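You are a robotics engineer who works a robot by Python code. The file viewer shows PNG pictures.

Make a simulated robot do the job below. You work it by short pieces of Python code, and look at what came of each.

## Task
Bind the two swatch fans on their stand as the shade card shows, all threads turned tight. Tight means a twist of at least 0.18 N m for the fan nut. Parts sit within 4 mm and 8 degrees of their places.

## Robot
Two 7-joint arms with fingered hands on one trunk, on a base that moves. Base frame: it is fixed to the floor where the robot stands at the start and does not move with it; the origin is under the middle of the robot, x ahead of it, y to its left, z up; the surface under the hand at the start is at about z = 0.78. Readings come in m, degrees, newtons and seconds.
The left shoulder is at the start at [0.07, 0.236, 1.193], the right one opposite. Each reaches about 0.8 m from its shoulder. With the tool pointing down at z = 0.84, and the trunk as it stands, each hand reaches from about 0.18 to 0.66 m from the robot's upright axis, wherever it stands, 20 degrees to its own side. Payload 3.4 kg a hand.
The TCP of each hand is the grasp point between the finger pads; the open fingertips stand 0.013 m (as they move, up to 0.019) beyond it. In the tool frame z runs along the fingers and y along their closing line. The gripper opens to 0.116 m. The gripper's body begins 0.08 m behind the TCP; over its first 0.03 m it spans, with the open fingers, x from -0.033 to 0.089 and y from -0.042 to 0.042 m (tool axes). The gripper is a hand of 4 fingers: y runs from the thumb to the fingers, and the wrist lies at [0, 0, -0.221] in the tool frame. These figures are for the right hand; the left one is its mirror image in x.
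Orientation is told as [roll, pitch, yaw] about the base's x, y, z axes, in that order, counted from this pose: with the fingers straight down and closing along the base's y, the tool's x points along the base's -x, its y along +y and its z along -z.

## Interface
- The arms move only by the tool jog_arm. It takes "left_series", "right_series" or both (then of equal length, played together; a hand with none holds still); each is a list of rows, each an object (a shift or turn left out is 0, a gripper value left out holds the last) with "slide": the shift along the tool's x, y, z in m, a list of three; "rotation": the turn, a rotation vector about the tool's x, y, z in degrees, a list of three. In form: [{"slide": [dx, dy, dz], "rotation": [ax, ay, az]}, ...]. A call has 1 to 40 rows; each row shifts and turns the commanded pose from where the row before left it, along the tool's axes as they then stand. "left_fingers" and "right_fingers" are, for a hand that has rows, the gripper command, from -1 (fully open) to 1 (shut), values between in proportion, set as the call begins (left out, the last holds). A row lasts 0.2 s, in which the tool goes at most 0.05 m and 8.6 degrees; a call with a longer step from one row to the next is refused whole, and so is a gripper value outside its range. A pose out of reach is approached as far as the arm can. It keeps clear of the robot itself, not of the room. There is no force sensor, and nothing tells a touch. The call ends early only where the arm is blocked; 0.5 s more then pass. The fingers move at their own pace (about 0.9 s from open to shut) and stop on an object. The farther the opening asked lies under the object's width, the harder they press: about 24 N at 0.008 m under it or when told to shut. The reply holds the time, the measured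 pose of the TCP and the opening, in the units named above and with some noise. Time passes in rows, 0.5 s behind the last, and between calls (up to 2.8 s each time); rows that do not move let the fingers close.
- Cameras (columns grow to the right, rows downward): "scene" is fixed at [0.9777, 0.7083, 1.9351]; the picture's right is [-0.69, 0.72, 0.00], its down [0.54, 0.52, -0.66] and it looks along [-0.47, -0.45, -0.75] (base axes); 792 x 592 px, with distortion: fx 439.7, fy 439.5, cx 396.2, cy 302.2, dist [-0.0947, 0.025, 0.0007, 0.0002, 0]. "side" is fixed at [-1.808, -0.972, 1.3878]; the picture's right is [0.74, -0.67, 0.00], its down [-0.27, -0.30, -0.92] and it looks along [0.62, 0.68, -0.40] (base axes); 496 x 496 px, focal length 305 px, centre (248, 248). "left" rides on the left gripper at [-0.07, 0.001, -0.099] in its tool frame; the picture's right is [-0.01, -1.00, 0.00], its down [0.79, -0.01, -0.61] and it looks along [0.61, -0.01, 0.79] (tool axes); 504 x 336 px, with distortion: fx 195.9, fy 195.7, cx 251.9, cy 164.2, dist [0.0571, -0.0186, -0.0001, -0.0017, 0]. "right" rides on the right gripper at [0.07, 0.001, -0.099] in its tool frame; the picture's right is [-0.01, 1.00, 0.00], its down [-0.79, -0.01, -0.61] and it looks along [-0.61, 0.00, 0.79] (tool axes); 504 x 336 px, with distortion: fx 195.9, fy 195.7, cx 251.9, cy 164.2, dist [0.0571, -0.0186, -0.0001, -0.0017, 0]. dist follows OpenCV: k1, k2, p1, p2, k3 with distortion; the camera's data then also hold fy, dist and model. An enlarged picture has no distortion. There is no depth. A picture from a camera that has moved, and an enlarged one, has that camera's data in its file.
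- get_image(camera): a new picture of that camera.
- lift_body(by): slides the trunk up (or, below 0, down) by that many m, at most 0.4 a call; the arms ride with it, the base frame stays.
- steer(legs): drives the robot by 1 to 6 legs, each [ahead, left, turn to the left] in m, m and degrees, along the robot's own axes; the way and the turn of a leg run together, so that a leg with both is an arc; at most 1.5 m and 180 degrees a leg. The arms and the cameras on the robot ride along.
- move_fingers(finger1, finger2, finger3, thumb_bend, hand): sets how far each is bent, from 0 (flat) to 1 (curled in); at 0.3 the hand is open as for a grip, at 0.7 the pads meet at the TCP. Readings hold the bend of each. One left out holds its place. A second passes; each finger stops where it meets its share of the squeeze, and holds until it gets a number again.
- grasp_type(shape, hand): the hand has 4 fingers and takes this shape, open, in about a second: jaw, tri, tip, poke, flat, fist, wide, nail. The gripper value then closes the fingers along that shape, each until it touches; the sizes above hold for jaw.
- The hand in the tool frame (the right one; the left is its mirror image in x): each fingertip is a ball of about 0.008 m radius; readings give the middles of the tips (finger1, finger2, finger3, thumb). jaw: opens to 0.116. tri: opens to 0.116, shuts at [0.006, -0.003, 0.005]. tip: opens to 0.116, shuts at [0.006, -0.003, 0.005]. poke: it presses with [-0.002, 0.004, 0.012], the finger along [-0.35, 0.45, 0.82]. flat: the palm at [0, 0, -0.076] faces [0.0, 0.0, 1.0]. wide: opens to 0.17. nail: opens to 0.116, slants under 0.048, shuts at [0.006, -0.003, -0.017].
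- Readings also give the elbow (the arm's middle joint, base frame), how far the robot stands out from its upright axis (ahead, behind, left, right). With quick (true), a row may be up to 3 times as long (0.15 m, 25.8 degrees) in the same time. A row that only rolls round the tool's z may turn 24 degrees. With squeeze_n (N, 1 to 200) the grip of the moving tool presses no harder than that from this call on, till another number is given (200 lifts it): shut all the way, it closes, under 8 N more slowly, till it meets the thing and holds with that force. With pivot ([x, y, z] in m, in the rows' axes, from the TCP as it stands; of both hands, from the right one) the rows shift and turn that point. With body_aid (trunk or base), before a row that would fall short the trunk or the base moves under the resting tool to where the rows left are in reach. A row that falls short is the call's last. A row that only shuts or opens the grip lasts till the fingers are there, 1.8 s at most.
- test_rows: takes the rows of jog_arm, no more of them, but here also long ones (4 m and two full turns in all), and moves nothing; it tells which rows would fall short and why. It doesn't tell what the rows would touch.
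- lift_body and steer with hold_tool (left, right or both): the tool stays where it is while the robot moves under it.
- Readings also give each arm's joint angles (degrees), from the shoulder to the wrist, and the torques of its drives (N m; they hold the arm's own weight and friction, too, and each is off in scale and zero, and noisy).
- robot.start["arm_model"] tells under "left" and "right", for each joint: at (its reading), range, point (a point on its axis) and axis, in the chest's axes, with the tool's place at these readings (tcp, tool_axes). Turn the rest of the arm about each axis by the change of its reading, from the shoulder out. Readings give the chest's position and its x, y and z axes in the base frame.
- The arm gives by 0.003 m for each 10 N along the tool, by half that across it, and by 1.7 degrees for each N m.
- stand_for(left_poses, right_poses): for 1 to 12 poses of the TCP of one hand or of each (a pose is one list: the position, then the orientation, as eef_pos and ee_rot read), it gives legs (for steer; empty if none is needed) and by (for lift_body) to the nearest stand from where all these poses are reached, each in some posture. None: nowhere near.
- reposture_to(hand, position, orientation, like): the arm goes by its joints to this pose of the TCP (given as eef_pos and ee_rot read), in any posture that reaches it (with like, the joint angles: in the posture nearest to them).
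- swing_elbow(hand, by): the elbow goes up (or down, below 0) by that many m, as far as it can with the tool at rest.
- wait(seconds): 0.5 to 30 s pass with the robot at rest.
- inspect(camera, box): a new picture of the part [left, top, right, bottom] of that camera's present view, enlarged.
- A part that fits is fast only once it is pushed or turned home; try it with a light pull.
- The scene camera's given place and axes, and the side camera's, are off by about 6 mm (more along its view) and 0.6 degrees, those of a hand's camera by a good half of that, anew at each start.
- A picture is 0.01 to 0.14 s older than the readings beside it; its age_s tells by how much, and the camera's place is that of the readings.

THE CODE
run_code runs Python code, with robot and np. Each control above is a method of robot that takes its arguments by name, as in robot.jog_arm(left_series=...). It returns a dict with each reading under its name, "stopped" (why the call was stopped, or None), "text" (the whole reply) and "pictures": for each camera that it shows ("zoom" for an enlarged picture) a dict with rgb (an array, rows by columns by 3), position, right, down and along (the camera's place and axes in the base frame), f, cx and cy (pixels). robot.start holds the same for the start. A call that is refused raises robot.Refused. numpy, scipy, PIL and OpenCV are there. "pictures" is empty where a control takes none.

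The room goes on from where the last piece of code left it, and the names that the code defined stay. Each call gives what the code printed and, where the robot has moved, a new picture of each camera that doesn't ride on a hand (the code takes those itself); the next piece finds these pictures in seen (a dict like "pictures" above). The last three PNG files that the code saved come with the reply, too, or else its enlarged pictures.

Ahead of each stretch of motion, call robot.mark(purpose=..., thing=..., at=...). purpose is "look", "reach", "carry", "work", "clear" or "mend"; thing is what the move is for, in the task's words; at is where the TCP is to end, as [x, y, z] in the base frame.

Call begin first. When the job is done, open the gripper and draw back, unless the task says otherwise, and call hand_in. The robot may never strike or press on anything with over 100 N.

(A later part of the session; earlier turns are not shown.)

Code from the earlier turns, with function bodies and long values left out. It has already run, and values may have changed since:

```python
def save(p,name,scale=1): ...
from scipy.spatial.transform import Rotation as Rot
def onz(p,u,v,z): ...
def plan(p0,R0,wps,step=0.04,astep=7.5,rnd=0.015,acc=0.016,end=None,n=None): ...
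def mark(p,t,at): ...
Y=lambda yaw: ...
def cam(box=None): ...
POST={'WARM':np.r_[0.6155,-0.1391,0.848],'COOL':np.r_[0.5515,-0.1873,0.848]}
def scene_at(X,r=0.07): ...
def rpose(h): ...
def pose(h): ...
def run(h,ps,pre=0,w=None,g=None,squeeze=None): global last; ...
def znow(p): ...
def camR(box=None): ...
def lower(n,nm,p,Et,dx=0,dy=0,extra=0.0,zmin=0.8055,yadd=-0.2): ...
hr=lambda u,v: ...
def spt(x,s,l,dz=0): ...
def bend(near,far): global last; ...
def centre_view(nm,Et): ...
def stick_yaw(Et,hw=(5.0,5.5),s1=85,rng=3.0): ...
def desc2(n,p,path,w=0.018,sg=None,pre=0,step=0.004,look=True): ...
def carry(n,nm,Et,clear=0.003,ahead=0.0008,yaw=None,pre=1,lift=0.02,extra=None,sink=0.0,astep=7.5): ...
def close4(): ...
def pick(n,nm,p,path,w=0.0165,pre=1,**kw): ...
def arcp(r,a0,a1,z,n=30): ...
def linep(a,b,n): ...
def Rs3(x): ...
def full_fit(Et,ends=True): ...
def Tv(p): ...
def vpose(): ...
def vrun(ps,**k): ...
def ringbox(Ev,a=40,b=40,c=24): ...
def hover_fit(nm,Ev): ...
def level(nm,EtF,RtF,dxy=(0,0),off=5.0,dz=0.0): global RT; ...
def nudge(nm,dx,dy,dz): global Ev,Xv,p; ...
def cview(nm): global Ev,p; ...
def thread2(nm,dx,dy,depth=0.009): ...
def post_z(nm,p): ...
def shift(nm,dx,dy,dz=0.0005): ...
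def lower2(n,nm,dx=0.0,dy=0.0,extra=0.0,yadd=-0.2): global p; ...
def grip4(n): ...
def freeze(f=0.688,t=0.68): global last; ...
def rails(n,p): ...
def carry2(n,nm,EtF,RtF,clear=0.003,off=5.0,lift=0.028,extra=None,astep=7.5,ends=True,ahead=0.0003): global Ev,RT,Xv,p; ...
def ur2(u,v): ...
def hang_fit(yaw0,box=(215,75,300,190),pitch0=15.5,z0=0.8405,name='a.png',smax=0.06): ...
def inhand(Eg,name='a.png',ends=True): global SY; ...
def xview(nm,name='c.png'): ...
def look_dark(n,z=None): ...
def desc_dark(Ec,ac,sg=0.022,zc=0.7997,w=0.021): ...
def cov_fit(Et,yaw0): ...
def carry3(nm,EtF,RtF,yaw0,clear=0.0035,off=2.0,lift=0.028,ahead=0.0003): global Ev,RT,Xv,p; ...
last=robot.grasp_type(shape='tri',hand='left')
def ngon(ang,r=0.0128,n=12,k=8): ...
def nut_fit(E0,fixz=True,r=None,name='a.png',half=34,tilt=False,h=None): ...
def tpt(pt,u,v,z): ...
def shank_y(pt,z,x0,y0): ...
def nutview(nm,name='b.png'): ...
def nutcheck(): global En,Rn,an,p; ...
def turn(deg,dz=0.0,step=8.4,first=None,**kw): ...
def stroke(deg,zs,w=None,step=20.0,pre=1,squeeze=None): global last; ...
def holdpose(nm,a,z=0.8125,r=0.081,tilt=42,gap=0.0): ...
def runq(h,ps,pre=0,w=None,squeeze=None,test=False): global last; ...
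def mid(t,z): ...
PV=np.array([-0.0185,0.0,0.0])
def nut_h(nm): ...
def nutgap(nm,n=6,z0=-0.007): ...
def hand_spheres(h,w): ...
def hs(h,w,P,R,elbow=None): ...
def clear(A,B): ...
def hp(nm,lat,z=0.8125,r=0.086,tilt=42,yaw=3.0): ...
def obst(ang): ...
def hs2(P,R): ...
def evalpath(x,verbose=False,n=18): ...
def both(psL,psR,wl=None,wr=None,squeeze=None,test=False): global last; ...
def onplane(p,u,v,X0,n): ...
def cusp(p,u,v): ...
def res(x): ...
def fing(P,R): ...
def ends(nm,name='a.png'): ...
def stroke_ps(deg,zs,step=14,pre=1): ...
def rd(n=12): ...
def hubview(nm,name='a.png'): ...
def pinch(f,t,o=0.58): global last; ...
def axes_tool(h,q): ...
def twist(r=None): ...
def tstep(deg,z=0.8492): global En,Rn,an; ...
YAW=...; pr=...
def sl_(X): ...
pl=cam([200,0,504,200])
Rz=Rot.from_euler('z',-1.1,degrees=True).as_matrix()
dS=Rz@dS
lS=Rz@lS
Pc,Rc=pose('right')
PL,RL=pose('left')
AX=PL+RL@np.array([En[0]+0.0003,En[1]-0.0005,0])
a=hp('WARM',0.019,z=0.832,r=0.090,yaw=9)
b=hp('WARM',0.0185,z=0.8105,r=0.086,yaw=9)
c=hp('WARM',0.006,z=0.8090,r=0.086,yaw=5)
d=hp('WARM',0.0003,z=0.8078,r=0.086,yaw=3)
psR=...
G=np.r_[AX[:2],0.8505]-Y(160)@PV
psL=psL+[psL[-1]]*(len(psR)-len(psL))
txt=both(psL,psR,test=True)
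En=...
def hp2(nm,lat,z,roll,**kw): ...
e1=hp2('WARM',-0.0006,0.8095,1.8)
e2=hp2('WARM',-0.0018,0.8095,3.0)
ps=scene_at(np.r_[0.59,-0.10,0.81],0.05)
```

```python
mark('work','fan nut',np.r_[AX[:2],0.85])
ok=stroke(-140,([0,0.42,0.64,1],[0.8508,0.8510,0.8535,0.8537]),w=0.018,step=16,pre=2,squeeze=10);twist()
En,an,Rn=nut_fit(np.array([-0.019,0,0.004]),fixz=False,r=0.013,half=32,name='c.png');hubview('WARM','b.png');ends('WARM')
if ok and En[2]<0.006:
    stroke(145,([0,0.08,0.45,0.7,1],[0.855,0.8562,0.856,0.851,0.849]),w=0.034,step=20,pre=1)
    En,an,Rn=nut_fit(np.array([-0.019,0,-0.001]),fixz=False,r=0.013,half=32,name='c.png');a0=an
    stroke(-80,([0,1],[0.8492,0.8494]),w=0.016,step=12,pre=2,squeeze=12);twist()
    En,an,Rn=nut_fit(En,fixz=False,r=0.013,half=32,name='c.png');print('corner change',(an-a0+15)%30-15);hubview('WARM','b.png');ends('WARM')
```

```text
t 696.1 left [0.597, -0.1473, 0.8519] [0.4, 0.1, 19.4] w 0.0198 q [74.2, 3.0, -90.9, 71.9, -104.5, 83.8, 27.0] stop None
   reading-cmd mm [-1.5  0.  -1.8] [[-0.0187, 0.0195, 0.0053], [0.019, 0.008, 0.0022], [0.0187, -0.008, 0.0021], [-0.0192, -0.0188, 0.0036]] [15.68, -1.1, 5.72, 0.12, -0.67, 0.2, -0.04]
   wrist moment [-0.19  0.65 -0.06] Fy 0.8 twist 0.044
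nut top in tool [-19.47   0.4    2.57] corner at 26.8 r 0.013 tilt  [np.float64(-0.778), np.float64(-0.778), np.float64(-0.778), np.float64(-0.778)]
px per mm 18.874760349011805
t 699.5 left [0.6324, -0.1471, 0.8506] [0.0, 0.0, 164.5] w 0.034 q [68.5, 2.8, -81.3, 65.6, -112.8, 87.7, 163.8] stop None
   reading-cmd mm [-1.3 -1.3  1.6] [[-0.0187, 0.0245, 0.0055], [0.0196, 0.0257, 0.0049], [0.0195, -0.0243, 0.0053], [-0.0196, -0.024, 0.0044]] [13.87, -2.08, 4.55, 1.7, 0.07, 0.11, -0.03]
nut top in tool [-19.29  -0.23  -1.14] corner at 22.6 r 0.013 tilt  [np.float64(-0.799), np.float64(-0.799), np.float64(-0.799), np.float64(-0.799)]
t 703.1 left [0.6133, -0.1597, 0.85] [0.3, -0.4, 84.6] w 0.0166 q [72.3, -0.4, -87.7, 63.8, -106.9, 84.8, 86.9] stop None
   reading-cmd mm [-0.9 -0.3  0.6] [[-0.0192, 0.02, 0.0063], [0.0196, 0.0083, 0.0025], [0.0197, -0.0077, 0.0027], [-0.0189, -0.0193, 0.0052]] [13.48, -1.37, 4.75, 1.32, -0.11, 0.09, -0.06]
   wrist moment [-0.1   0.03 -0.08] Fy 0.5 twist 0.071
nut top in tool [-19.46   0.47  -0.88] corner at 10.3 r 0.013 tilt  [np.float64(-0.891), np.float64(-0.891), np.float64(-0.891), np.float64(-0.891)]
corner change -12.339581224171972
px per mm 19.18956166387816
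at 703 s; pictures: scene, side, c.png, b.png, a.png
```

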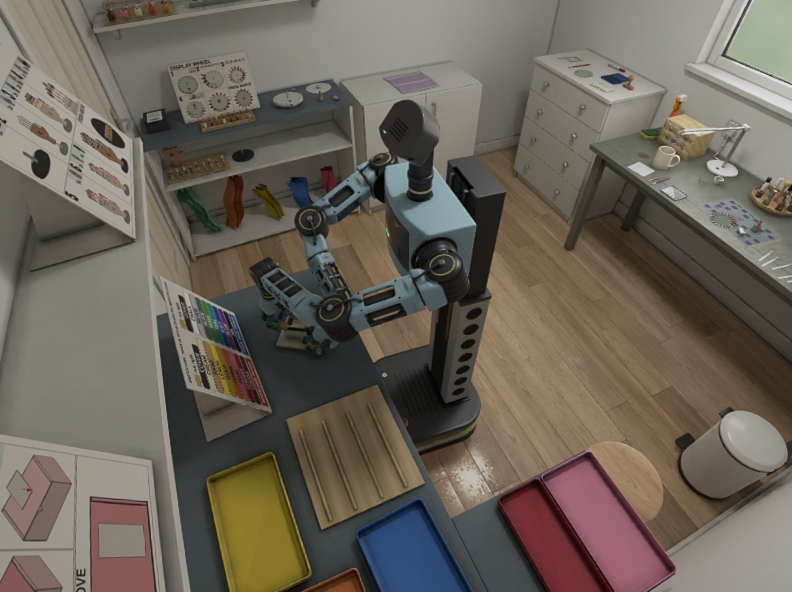

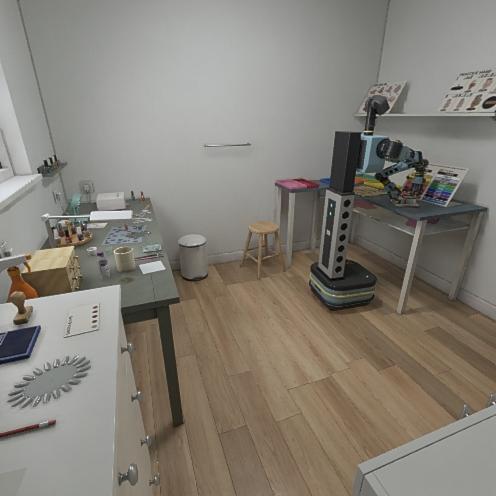

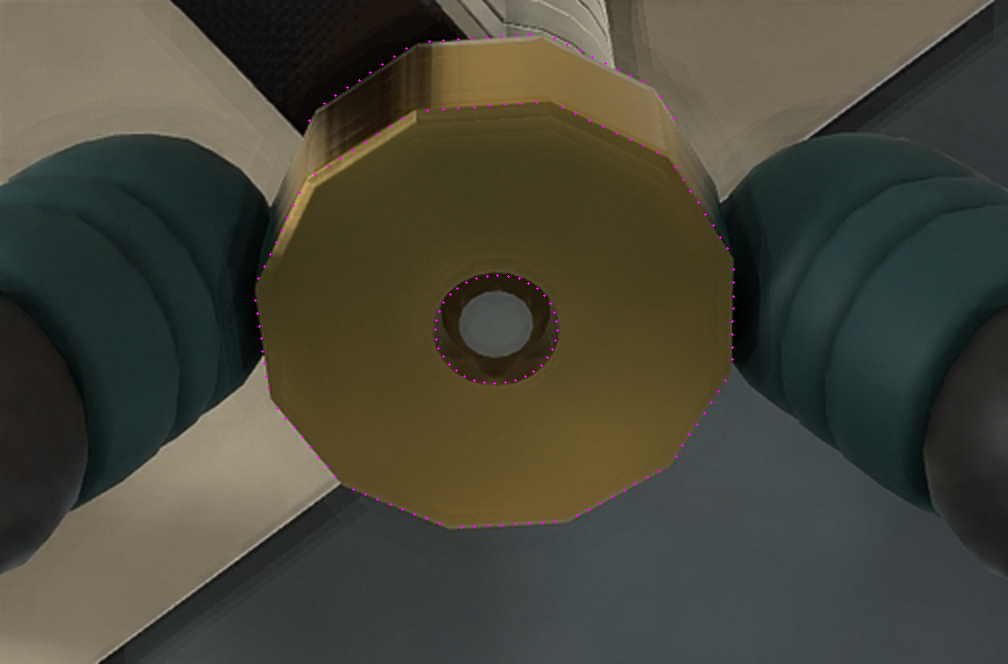

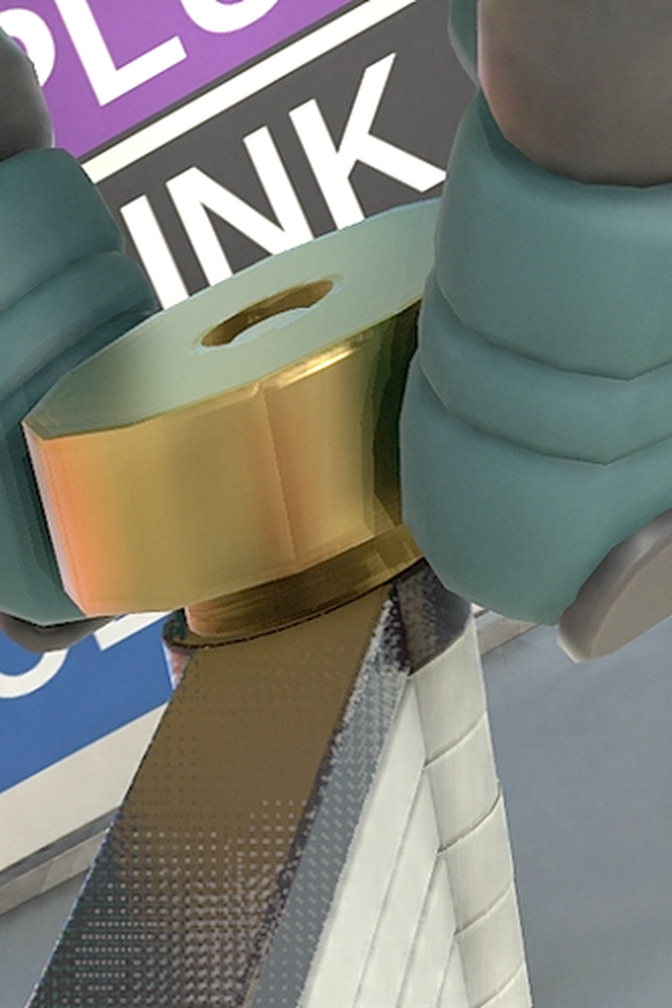

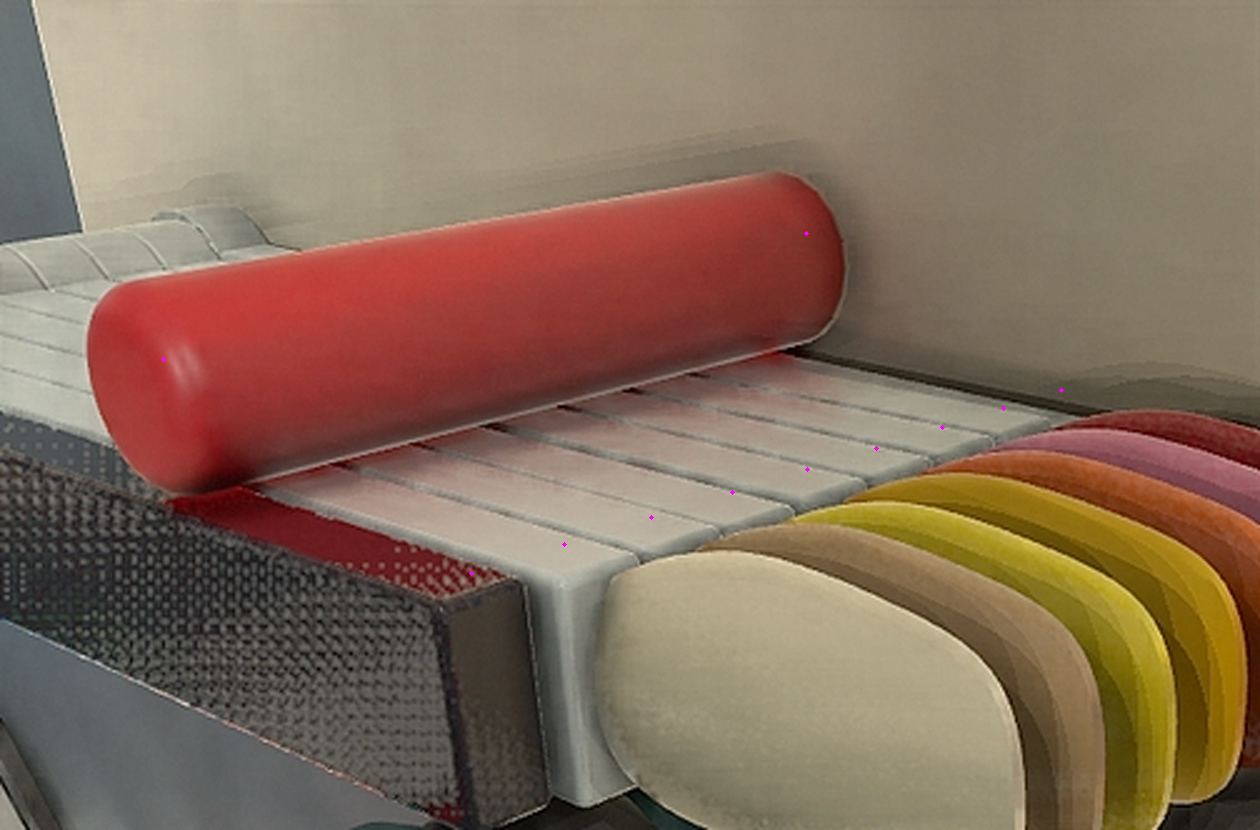

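```python
P,R=pose('left');AX=AX+R@np.array([-0.0005,0.0,0])
stroke(80,([0,1],[0.8494,0.849]),w=0.034,step=20,pre=1)
En,an,Rn=nut_fit(np.array([-0.019,0,-0.001]),fixz=False,r=0.013,half=32,name='c.png');a0=an
stroke(-58,([0,1],[0.8492,0.8492]),w=0.016,step=12,pre=2,squeeze=12);twist()
En,an,Rn=nut_fit(En,fixz=False,r=0.013,half=32,name='c.png');print('corner change',(an-a0+15)%30-15)
Tq,sl=tstep(-22,z=0.8494)
hubview('WARM','b.png');ends('WARM')
```

```text
t 705.4 left [0.6333, -0.1461, 0.8486] [0.2, -0.4, 164.5] w 0.033 q [67.8, 2.9, -80.4, 65.8, -113.5, 88.2, 163.5] stop None
   reading-cmd mm [-0.5 -0.8 -0.4] [[-0.0194, 0.0251, 0.0051], [0.0192, 0.0246, 0.0051], [0.0198, -0.0244, 0.0039], [-0.0187, -0.025, 0.0048]] [12.85, -1.7, 4.81, 1.63, 0.0, 0.02, 0.04]
nut top in tool [-18.88   0.48  -1.83] corner at 0.4 r 0.013 tilt  [np.float64(-0.794), np.float64(-0.794), np.float64(-0.794), np.float64(-0.794)]
t 708.1 left [0.6196, -0.1582, 0.8481] [0.0, -0.4, 106.8] w 0.0189 q [71.0, -0.1, -85.4, 63.2, -109.1, 85.8, 107.7] stop None
   reading-cmd mm [-1.7 -0.  -1.1] [[-0.0189, 0.0201, 0.005], [0.019, 0.0082, 0.002], [0.0191, -0.008, 0.0018], [-0.0187, -0.0194, 0.0054]] [12.96, -2.53, 4.95, 1.77, 0.19, 0.0, -0.04]
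   wrist moment [ 0.21 -0.01 -0.06] Fy -0.9 twist 0.077
nut top in tool [-18.46   0.37  -1.88] corner at 26.9 r 0.013 tilt  [np.float64(-0.895), np.float64(-0.895), np.float64(-0.895), np.float64(-0.895)]
corner change -3.507505980998417
t 709.5 left [0.6126, -0.1591, 0.8492] [0.2, -0.5, 84.8] w 0.0183 q [71.9, -0.1, -87.1, 64.3, -107.6, 85.2, 87.1] stop None
   reading-cmd mm [-1.7 -0.2 -0.2] [[-0.0193, 0.0213, 0.0054], [0.019, 0.0082, 0.002], [0.0191, -0.008, 0.0018], [-0.0187, -0.0194, 0.0054]] [13.66, -2.33, 5.07, 1.76, 0.07, -0.16, -0.06]
   wrist moment [ 0.07 -0.23 -0.08] Fy -0.3 twist 0.085
nut top in tool [-18.2    0.29  -1.35] corner at 20.4 r 0.013 tilt  [np.float64(-0.874), np.float64(-0.874), np.float64(-0.874), np.float64(-0.874)]
   slip 6.5 nut turned 15.5
px per mm 19.19461317976333
at 710 s; pictures: scene, side, c.png, b.png, a.png
```

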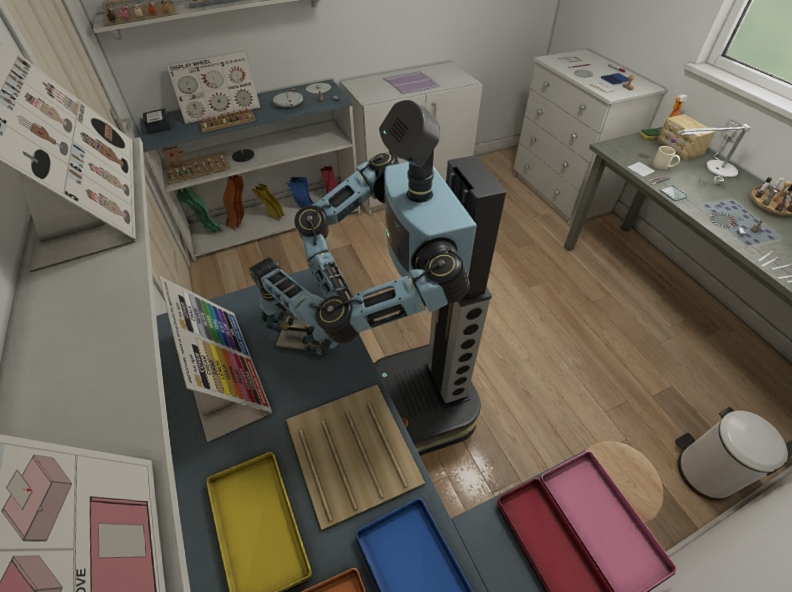

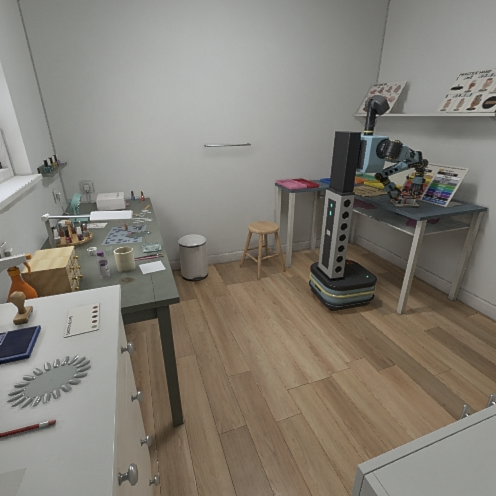

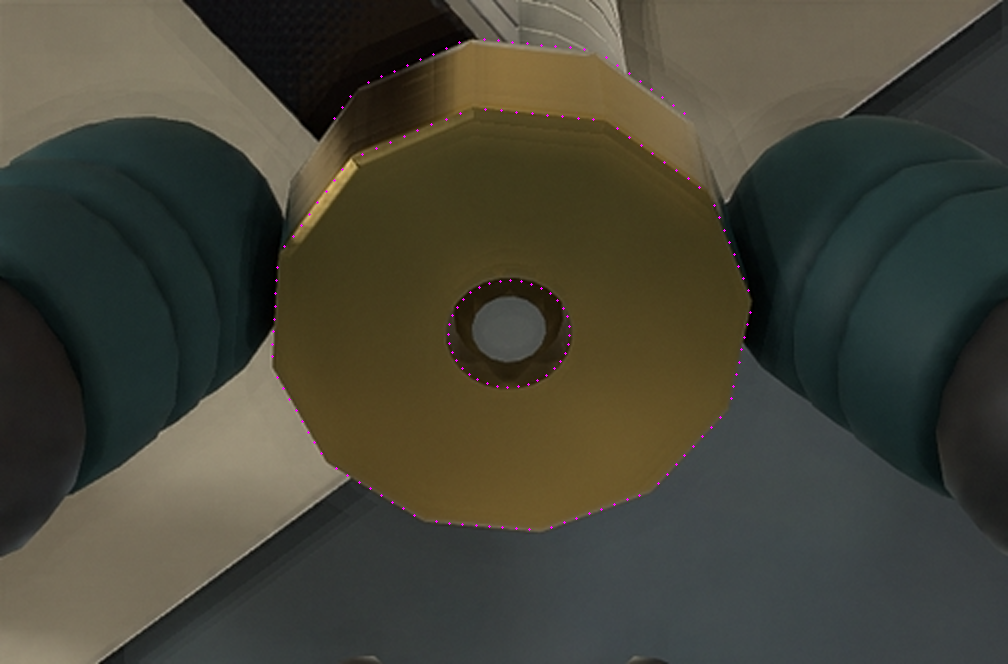

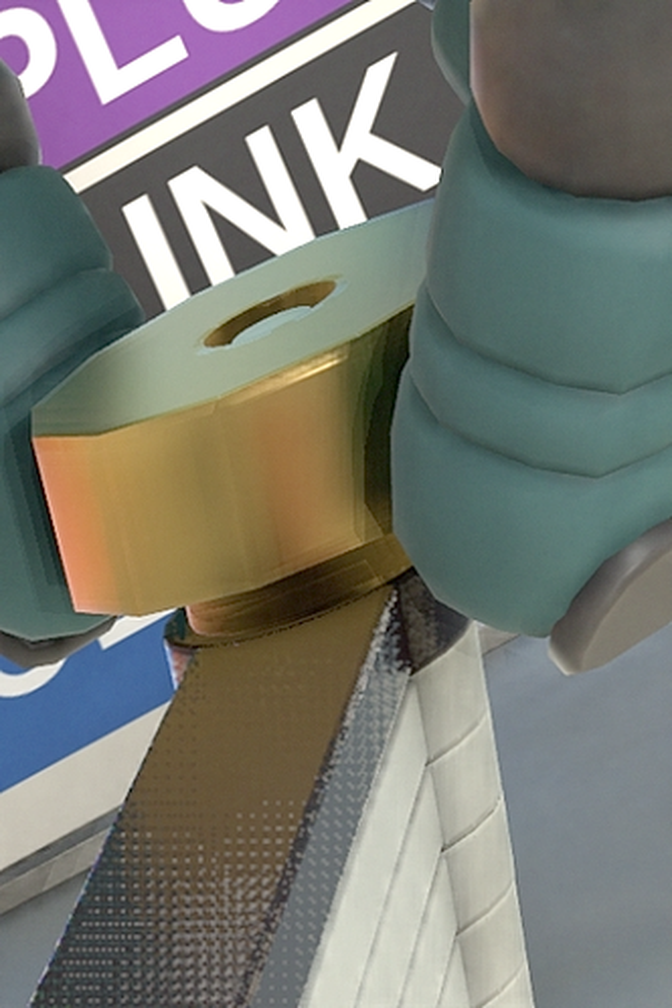

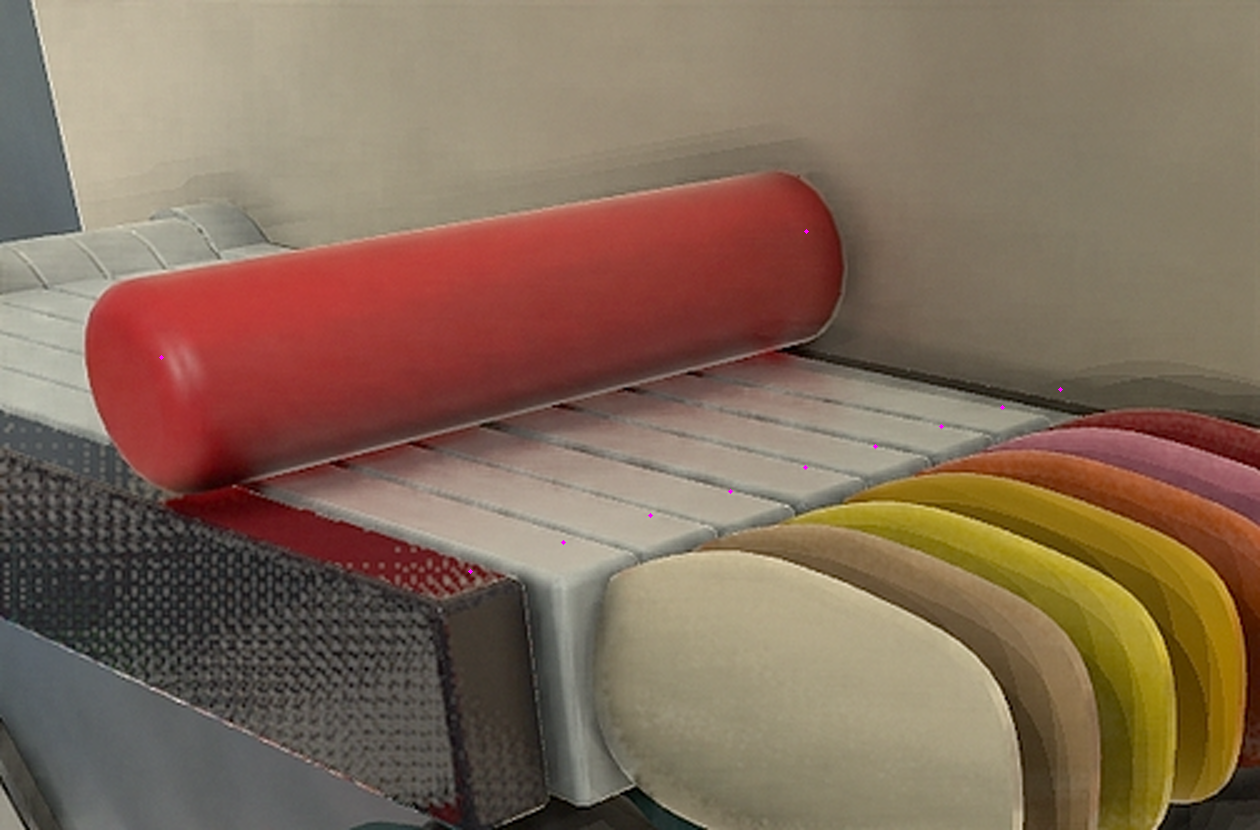

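```python
mark('work','fan nut',np.r_[AX[:2],0.8485])
stroke(80,([0,1],[0.8494,0.8482]),w=0.034,step=20,pre=1)
P,R=pose('left');run('left',[(P,R)]*3,g=1.0,squeeze=18);print(last['left_bend'],last['left_fingertips'])
En,an,Rn=nut_fit(np.array([-0.019,0,-0.002]),fixz=False,r=0.013,half=32,name='c.png')
def tstep2(deg,z,squeeze=None,pre=0):
    global En,an,Rn
    a0=an;y0=last['left_ee_rot'][2];ok=stroke(deg,([0,1],[pose('left')[0][2],z]),step=8,pre=pre,squeeze=squeeze);Tq=twist()
    En,an,Rn=nut_fit(En,fixz=False,r=0.013,half=32,name='c.png');sl=(a0-an+4)%30-4
    print('   slip',round(sl,1),'nut turned',round(y0-last['left_ee_rot'][2]-sl,1),'yaw lag',round(last['left_ee_rot'][2]-YAW[0],1),'ball below top',[round((last['left_fingertips'][i][2]-En[2])*1000,1) for i in(0,3)]);return Tq,sl
if En[2]<0.001:
    Tq,sl=tstep2(-20,0.8488,squeeze=200)
    if Tq<0.3 and -0.006<En[2]<0.003: Tq,sl=tstep2(-16,0.8488)
hubview('WARM','b.png');ends('WARM')
```

```text
t 711.8 left [0.6324, -0.1461, 0.8463] [-0.2, -0.3, 164.5] w 0.0324 q [68.4, 2.7, -81.3, 65.3, -112.6, 87.8, 163.6] stop None
   reading-cmd mm [-1.4 -0.8 -1.9] [[-0.0189, 0.025, 0.005], [0.0183, 0.0249, 0.0048], [0.0189, -0.0249, 0.0048], [-0.0171, -0.0249, 0.0047]] [12.84, -1.63, 4.6, 1.4, -0.02, -0.01, 0.05]
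t 713.4 left [0.6325, -0.1447, 0.8504] [-0.1, -0.5, 164.2] w 0.0024 q [68.6, 2.7, -81.2, 65.2, -112.4, 88.0, 163.1] stop None
   reading-cmd mm [-1.3  0.6  2.2] rows 3
[0.6, 0.7, 0.7, 0.67] [[-0.019, 0.0225, 0.0084], [0.0191, 0.0083, 0.0046], [0.0186, -0.0074, 0.0063], [-0.0192, -0.0183, 0.0082]]
nut top in tool [-19.14   1.3   -0.58] corner at 8.0 r 0.013 tilt  [np.float64(-0.796), np.float64(-0.796), np.float64(-0.796), np.float64(-0.796)]
t 714.8 left [0.6311, -0.1485, 0.847] [0.0, -0.4, 144.6] w 0.0001 q [69.5, 1.7, -82.9, 63.9, -111.0, 86.9, 144.0] stop None
   reading-cmd mm [ 0.1  2.6 -1.8] [[-0.0191, 0.0205, 0.0076], [0.019, 0.0072, 0.0058], [0.0186, -0.0074, 0.0063], [-0.0198, -0.0152, 0.0078]] [14.5, -3.69, 5.85, 2.78, 0.31, -0.68, 0.05]
   wrist moment [ 0.79 -0.19  0.03] Fy -3.5 twist 0.036
nut top in tool [-18.51   2.42  -2.7 ] corner at 21.2 r 0.013 tilt  [np.float64(-0.842), np.float64(-0.842), np.float64(-0.842), np.float64(-0.842)]
   slip 16.7 nut turned 2.9 yaw lag -0.4 ball below top [np.float64(10.3), np.float64(10.5)]
t 716.1 left [0.6276, -0.1561, 0.8429] [0.0, -0.1, 128.8] w 0.0001 q [70.1, 0.7, -84.6, 63.3, -110.4, 85.6, 128.8] stop None
   reading-cmd mm [ 0.1 -1.2 -5.9] [[-0.0191, 0.0186, 0.0065], [0.019, 0.0072, 0.0058], [0.0186, -0.0074, 0.0063], [-0.0188, -0.0138, 0.007]] [18.42, -4.07, 8.0, 3.45, 0.5, 0.24, -0.09]
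   wrist moment [ 0.29  0.45 -0.11] Fy -1.3 twist 0.134
nut top in tool [-18.73   2.53  -7.06] corner at 16.5 r 0.013 tilt  [np.float64(-0.857), np.float64(-0.857), np.float64(-0.857), np.float64(-0.857)]
   slip 4.7 nut turned 11.1 yaw lag -0.2 ball below top [np.float64(13.6), np.float64(14.1)]
px per mm 19.285445547431436
at 716 s; pictures: scene, side, c.png, b.png, a.png
```

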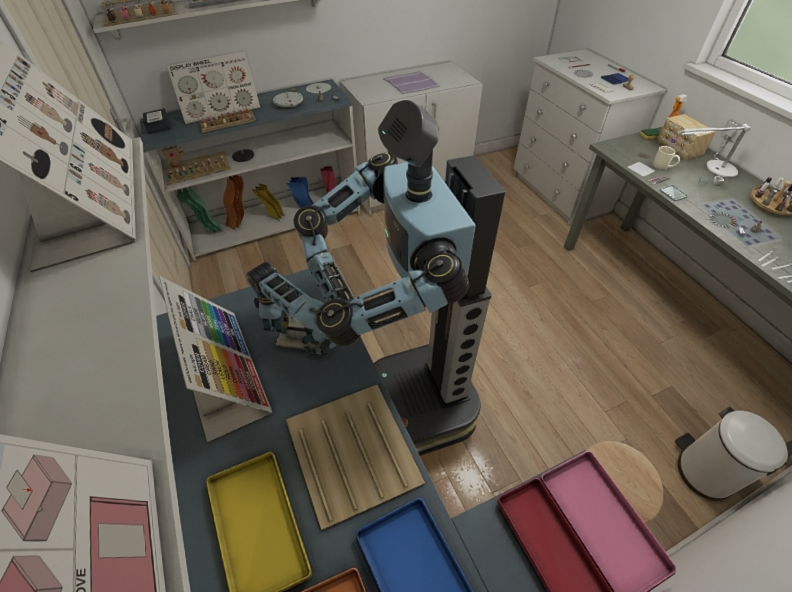

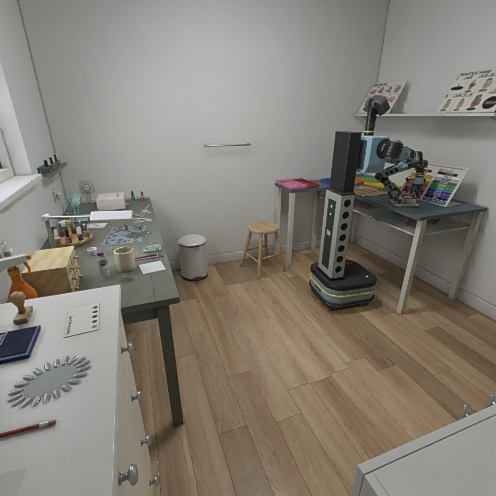

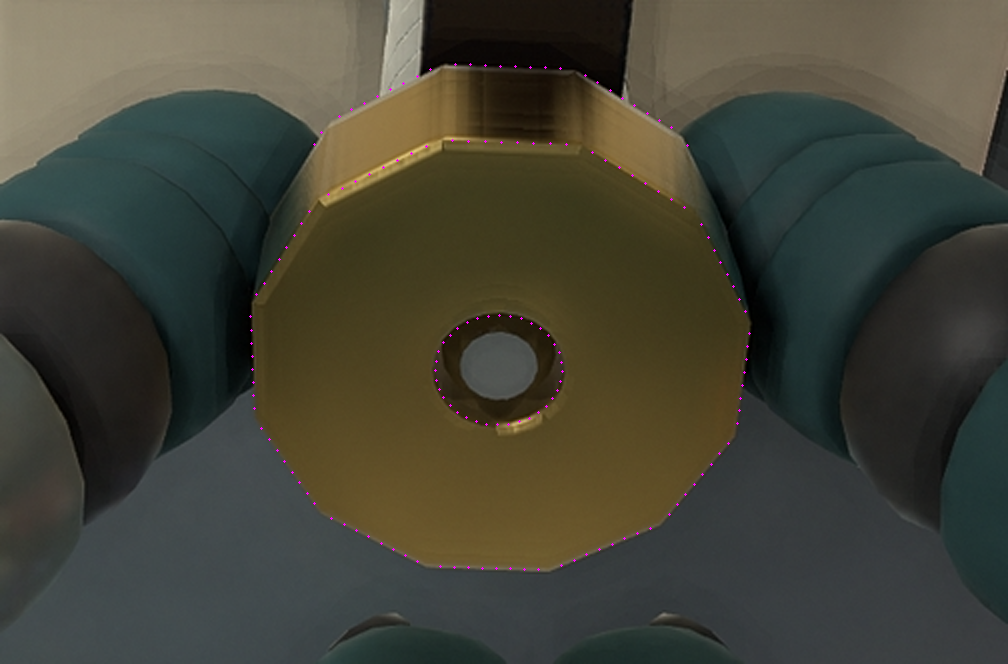

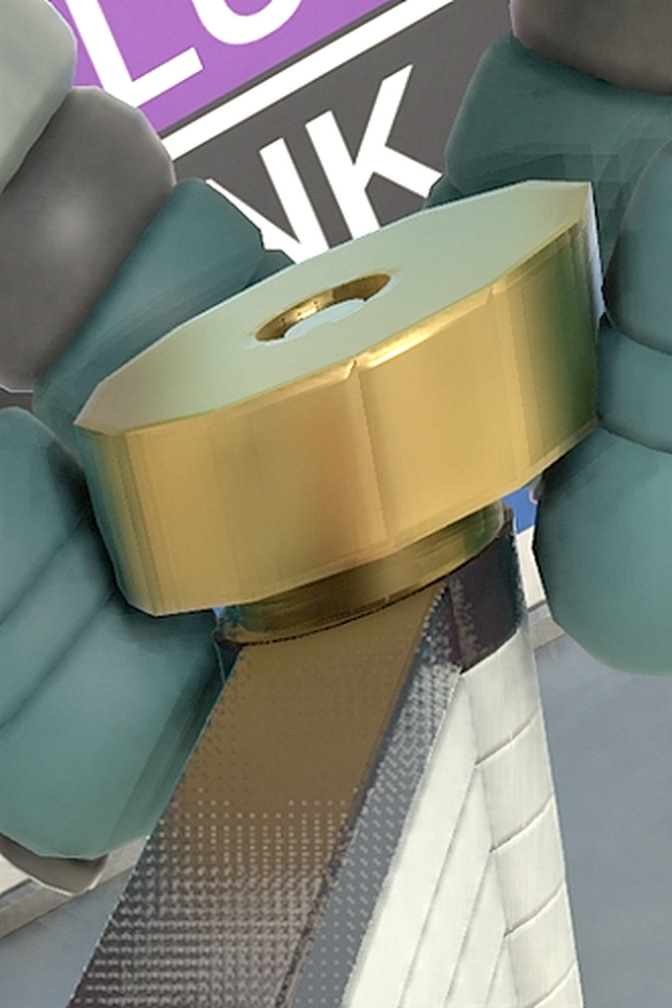

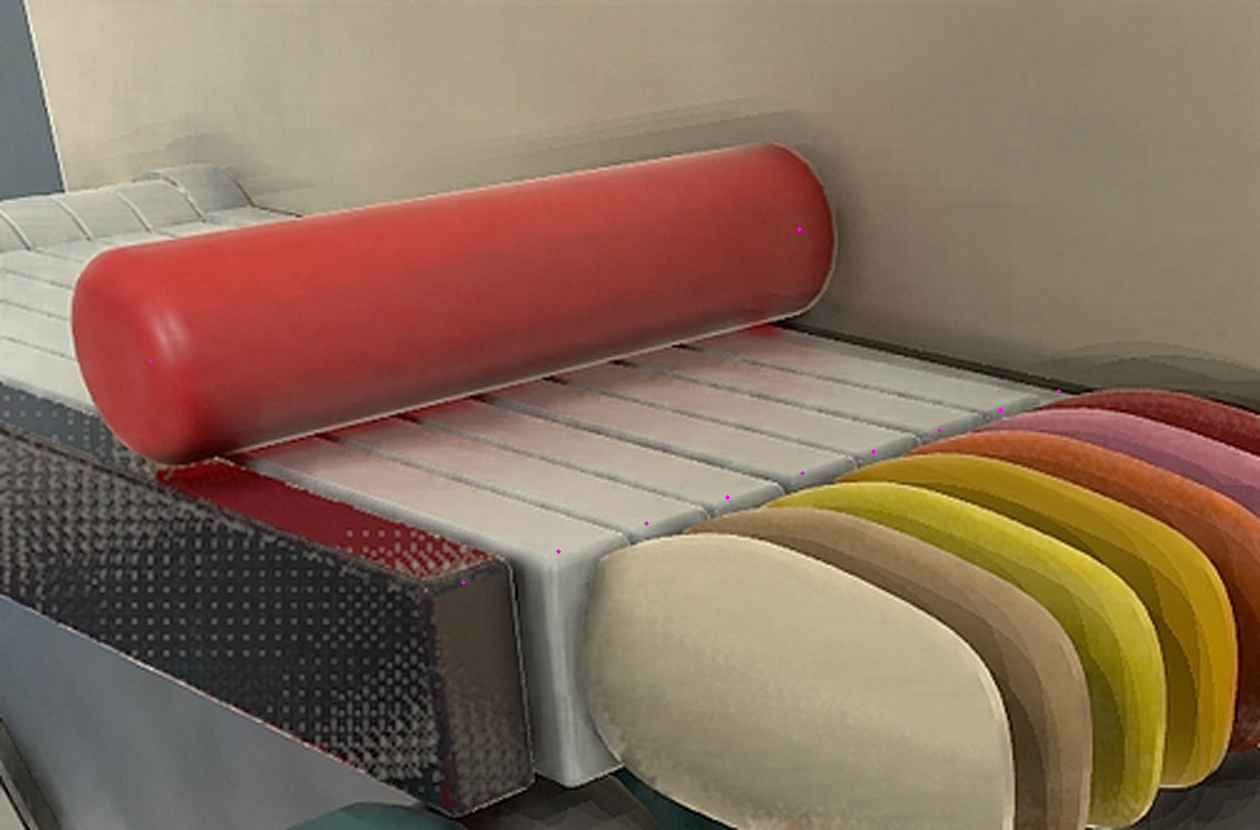

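```python
for k in range(3):
    Tq,sl=tstep2(-12,0.8486)
    print('   right',last['right_joint torques'])
    if Tq>0.3 or not(-0.011<En[2]<0.003): break
hubview('WARM','b.png');ends('WARM')
```

```text
t 717.2 left [0.6223, -0.1595, 0.8443] [0.0, -0.2, 116.7] w 0.0001 q [70.6, 0.3, -85.5, 63.2, -109.5, 85.1, 117.3] stop None
   reading-cmd mm [-2.  -2.5 -4.3] [[-0.0191, 0.0181, 0.0064], [0.019, 0.0072, 0.0058], [0.0186, -0.0074, 0.0063], [-0.0195, -0.012, 0.0063]] [20.1, -4.63, 8.81, 2.79, 0.23, -0.01, -0.03]
   wrist moment [ 0.25  0.04 -0.05] Fy -1.1 twist 0.071
nut top in tool [-18.73   3.28  -9.29] corner at 21.1 r 0.013 tilt  [np.float64(-0.794), np.float64(-0.794), np.float64(-0.794), np.float64(-0.794)]
   slip 25.4 nut turned -13.3 yaw lag -0.3 ball below top [np.float64(15.7), np.float64(15.6)]
   right [9.45, -1.83, 4.6, 1.02, 0.31, -0.29, -0.01]
t 718.4 left [0.6189, -0.1601, 0.8453] [0.1, 0.3, 104.7] w 0.0001 q [71.0, 0.3, -86.4, 63.8, -108.8, 84.4, 106.1] stop None
   reading-cmd mm [-1.8 -1.7 -3.3] [[-0.0191, 0.0181, 0.0064], [0.019, 0.0072, 0.0058], [0.0186, -0.0074, 0.0063], [-0.0196, -0.011, 0.006]] [18.12, -2.94, 8.04, 2.91, 0.41, 0.6, 0.01]
   wrist moment [ 0.25  0.62 -0.01] Fy -1.1 twist 0.031
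nut top in tool [-19.04   3.32 -10.51] corner at 19.2 r 0.013 tilt  [np.float64(-0.776), np.float64(-0.776), np.float64(-0.776), np.float64(-0.776)]
   slip 2.0 nut turned 10.0 yaw lag -0.3 ball below top [np.float64(16.9), np.float64(16.5)]
   right [9.3, -0.93, 3.38, 1.38, 0.34, -0.36, 0.02]
t 719.5 left [0.6158, -0.1615, 0.8438] [-0.1, 0.2, 92.7] w 0.0001 q [71.5, 0.2, -87.3, 64.5, -108.2, 83.9, 95.1] stop None
   reading-cmd mm [-1.1 -2.5 -4.8] [[-0.0193, 0.0162, 0.007], [0.019, 0.0072, 0.0058], [0.0186, -0.0074, 0.0063], [-0.0202, -0.0109, 0.0059]] [17.82, -2.88, 7.7, 2.88, 0.49, 0.83, -0.14]
   wrist moment [ 0.44  0.8  -0.16] Fy -1.9 twist 0.197
nut top in tool [-19.33   3.28 -11.52] corner at 17.3 r 0.013 tilt  [np.float64(-0.758), np.float64(-0.758), np.float64(-0.758), np.float64(-0.758)]
   slip 1.9 nut turned 10.1 yaw lag -0.3 ball below top [np.float64(18.5), np.float64(17.4)]
   right [9.66, -0.73, 3.86, 1.32, 0.34, -0.36, 0.04]
px per mm 19.142792528059502
at 720 s; pictures: scene, side, c.png, b.png, a.png
```

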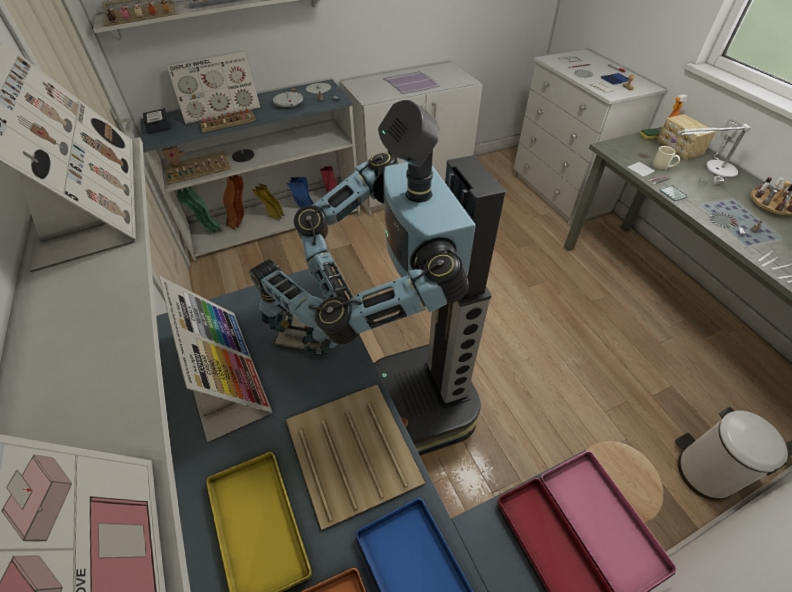

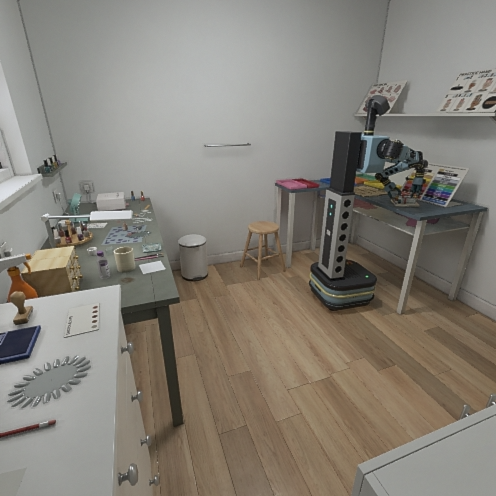

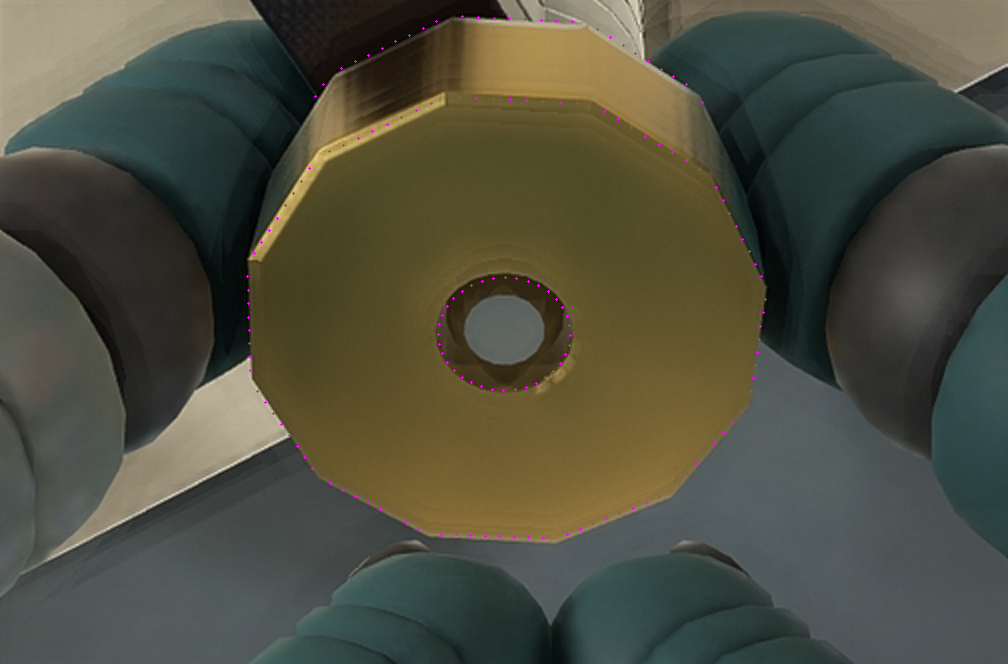

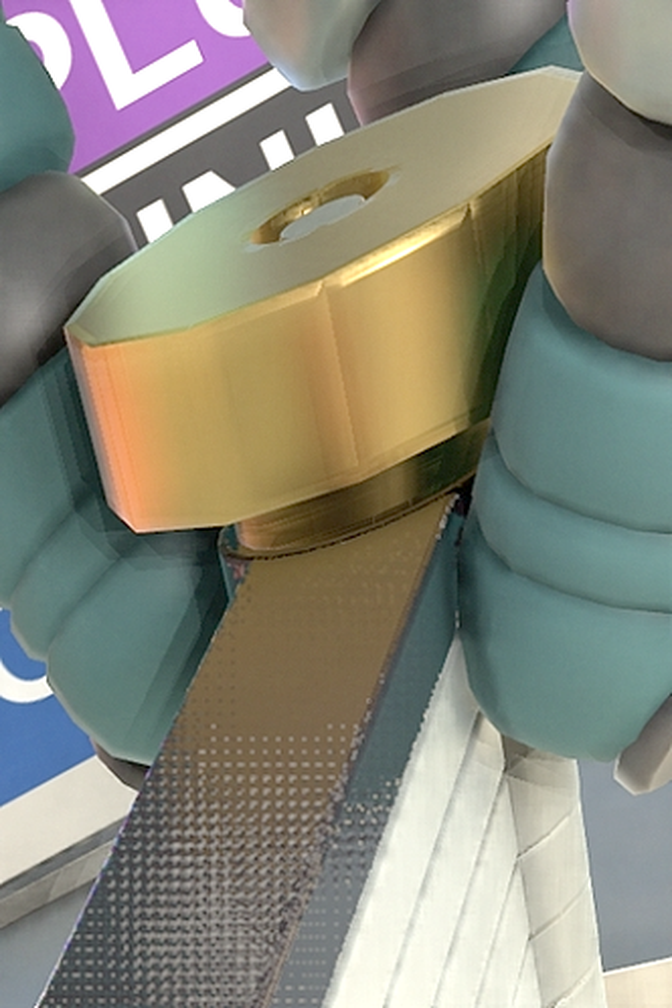

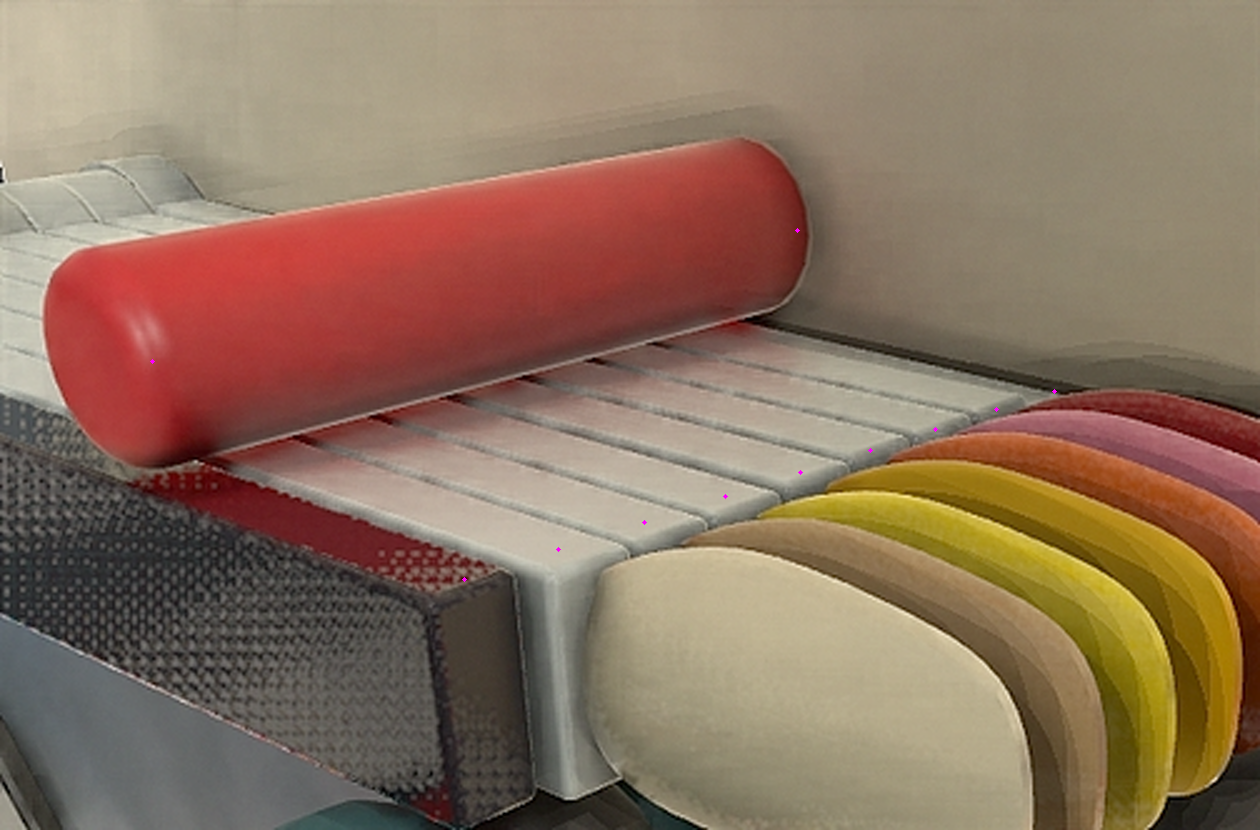

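```python
P,R=pose('left');mark('work','fan nut',np.r_[P[:2],0.841])
run('left',[(np.r_[P[:2],z],R) for z in(0.846,0.843,0.8412)]);print(last['left_joint torques'])
stroke(67,([0,0.15,1],[0.842,0.8435,0.8445]),w=0.034,step=18,pre=2);twist()
En,an,Rn=nut_fit(np.array([-0.019,0.002,-0.005]),fixz=False,r=0.013,half=32,name='c.png');print('nut top',znow(cam())-En[2],last['right_joint torques'])
hubview('WARM','b.png');ends('WARM')
```

```text
t 720.5 left [0.6179, -0.1604, 0.8389] [0.1, 0.2, 92.8] w 0.0001 q [71.1, 0.0, -87.5, 63.7, -108.3, 83.4, 94.7] stop None
   reading-cmd mm [ 1.  -1.4 -2.3] rows 3
[15.72, -3.59, 6.73, 2.97, 0.8, 1.11, -0.14]
t 723.1 left [0.6324, -0.1475, 0.845] [0.0, -0.3, 159.6] w 0.0332 q [67.4, 2.1, -80.6, 64.4, -113.8, 87.6, 158.2] stop None
   reading-cmd mm [-0.9 -0.7  0.5] [[-0.0192, 0.0256, 0.0047], [0.019, 0.0252, 0.0041], [0.0193, -0.0248, 0.0037], [-0.0194, -0.0248, 0.0054]] [12.73, -2.53, 4.72, 1.35, 0.1, 0.13, 0.02]
   wrist moment [-0.02  0.12  0.  ] Fy 0.1 twist -0.002
nut top in tool [-19.18   1.63  -5.67] corner at 23.4 r 0.013 tilt  [np.float64(-0.799), np.float64(-0.799), np.float64(-0.799), np.float64(-0.799)]
nut top 0.8504083050574958 [10.17, -1.15, 4.08, 1.23, 0.41, -0.65, 0.03]
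px per mm 19.322166272181093
at 729 s; pictures: scene, side, c.png, b.png, a.png
```

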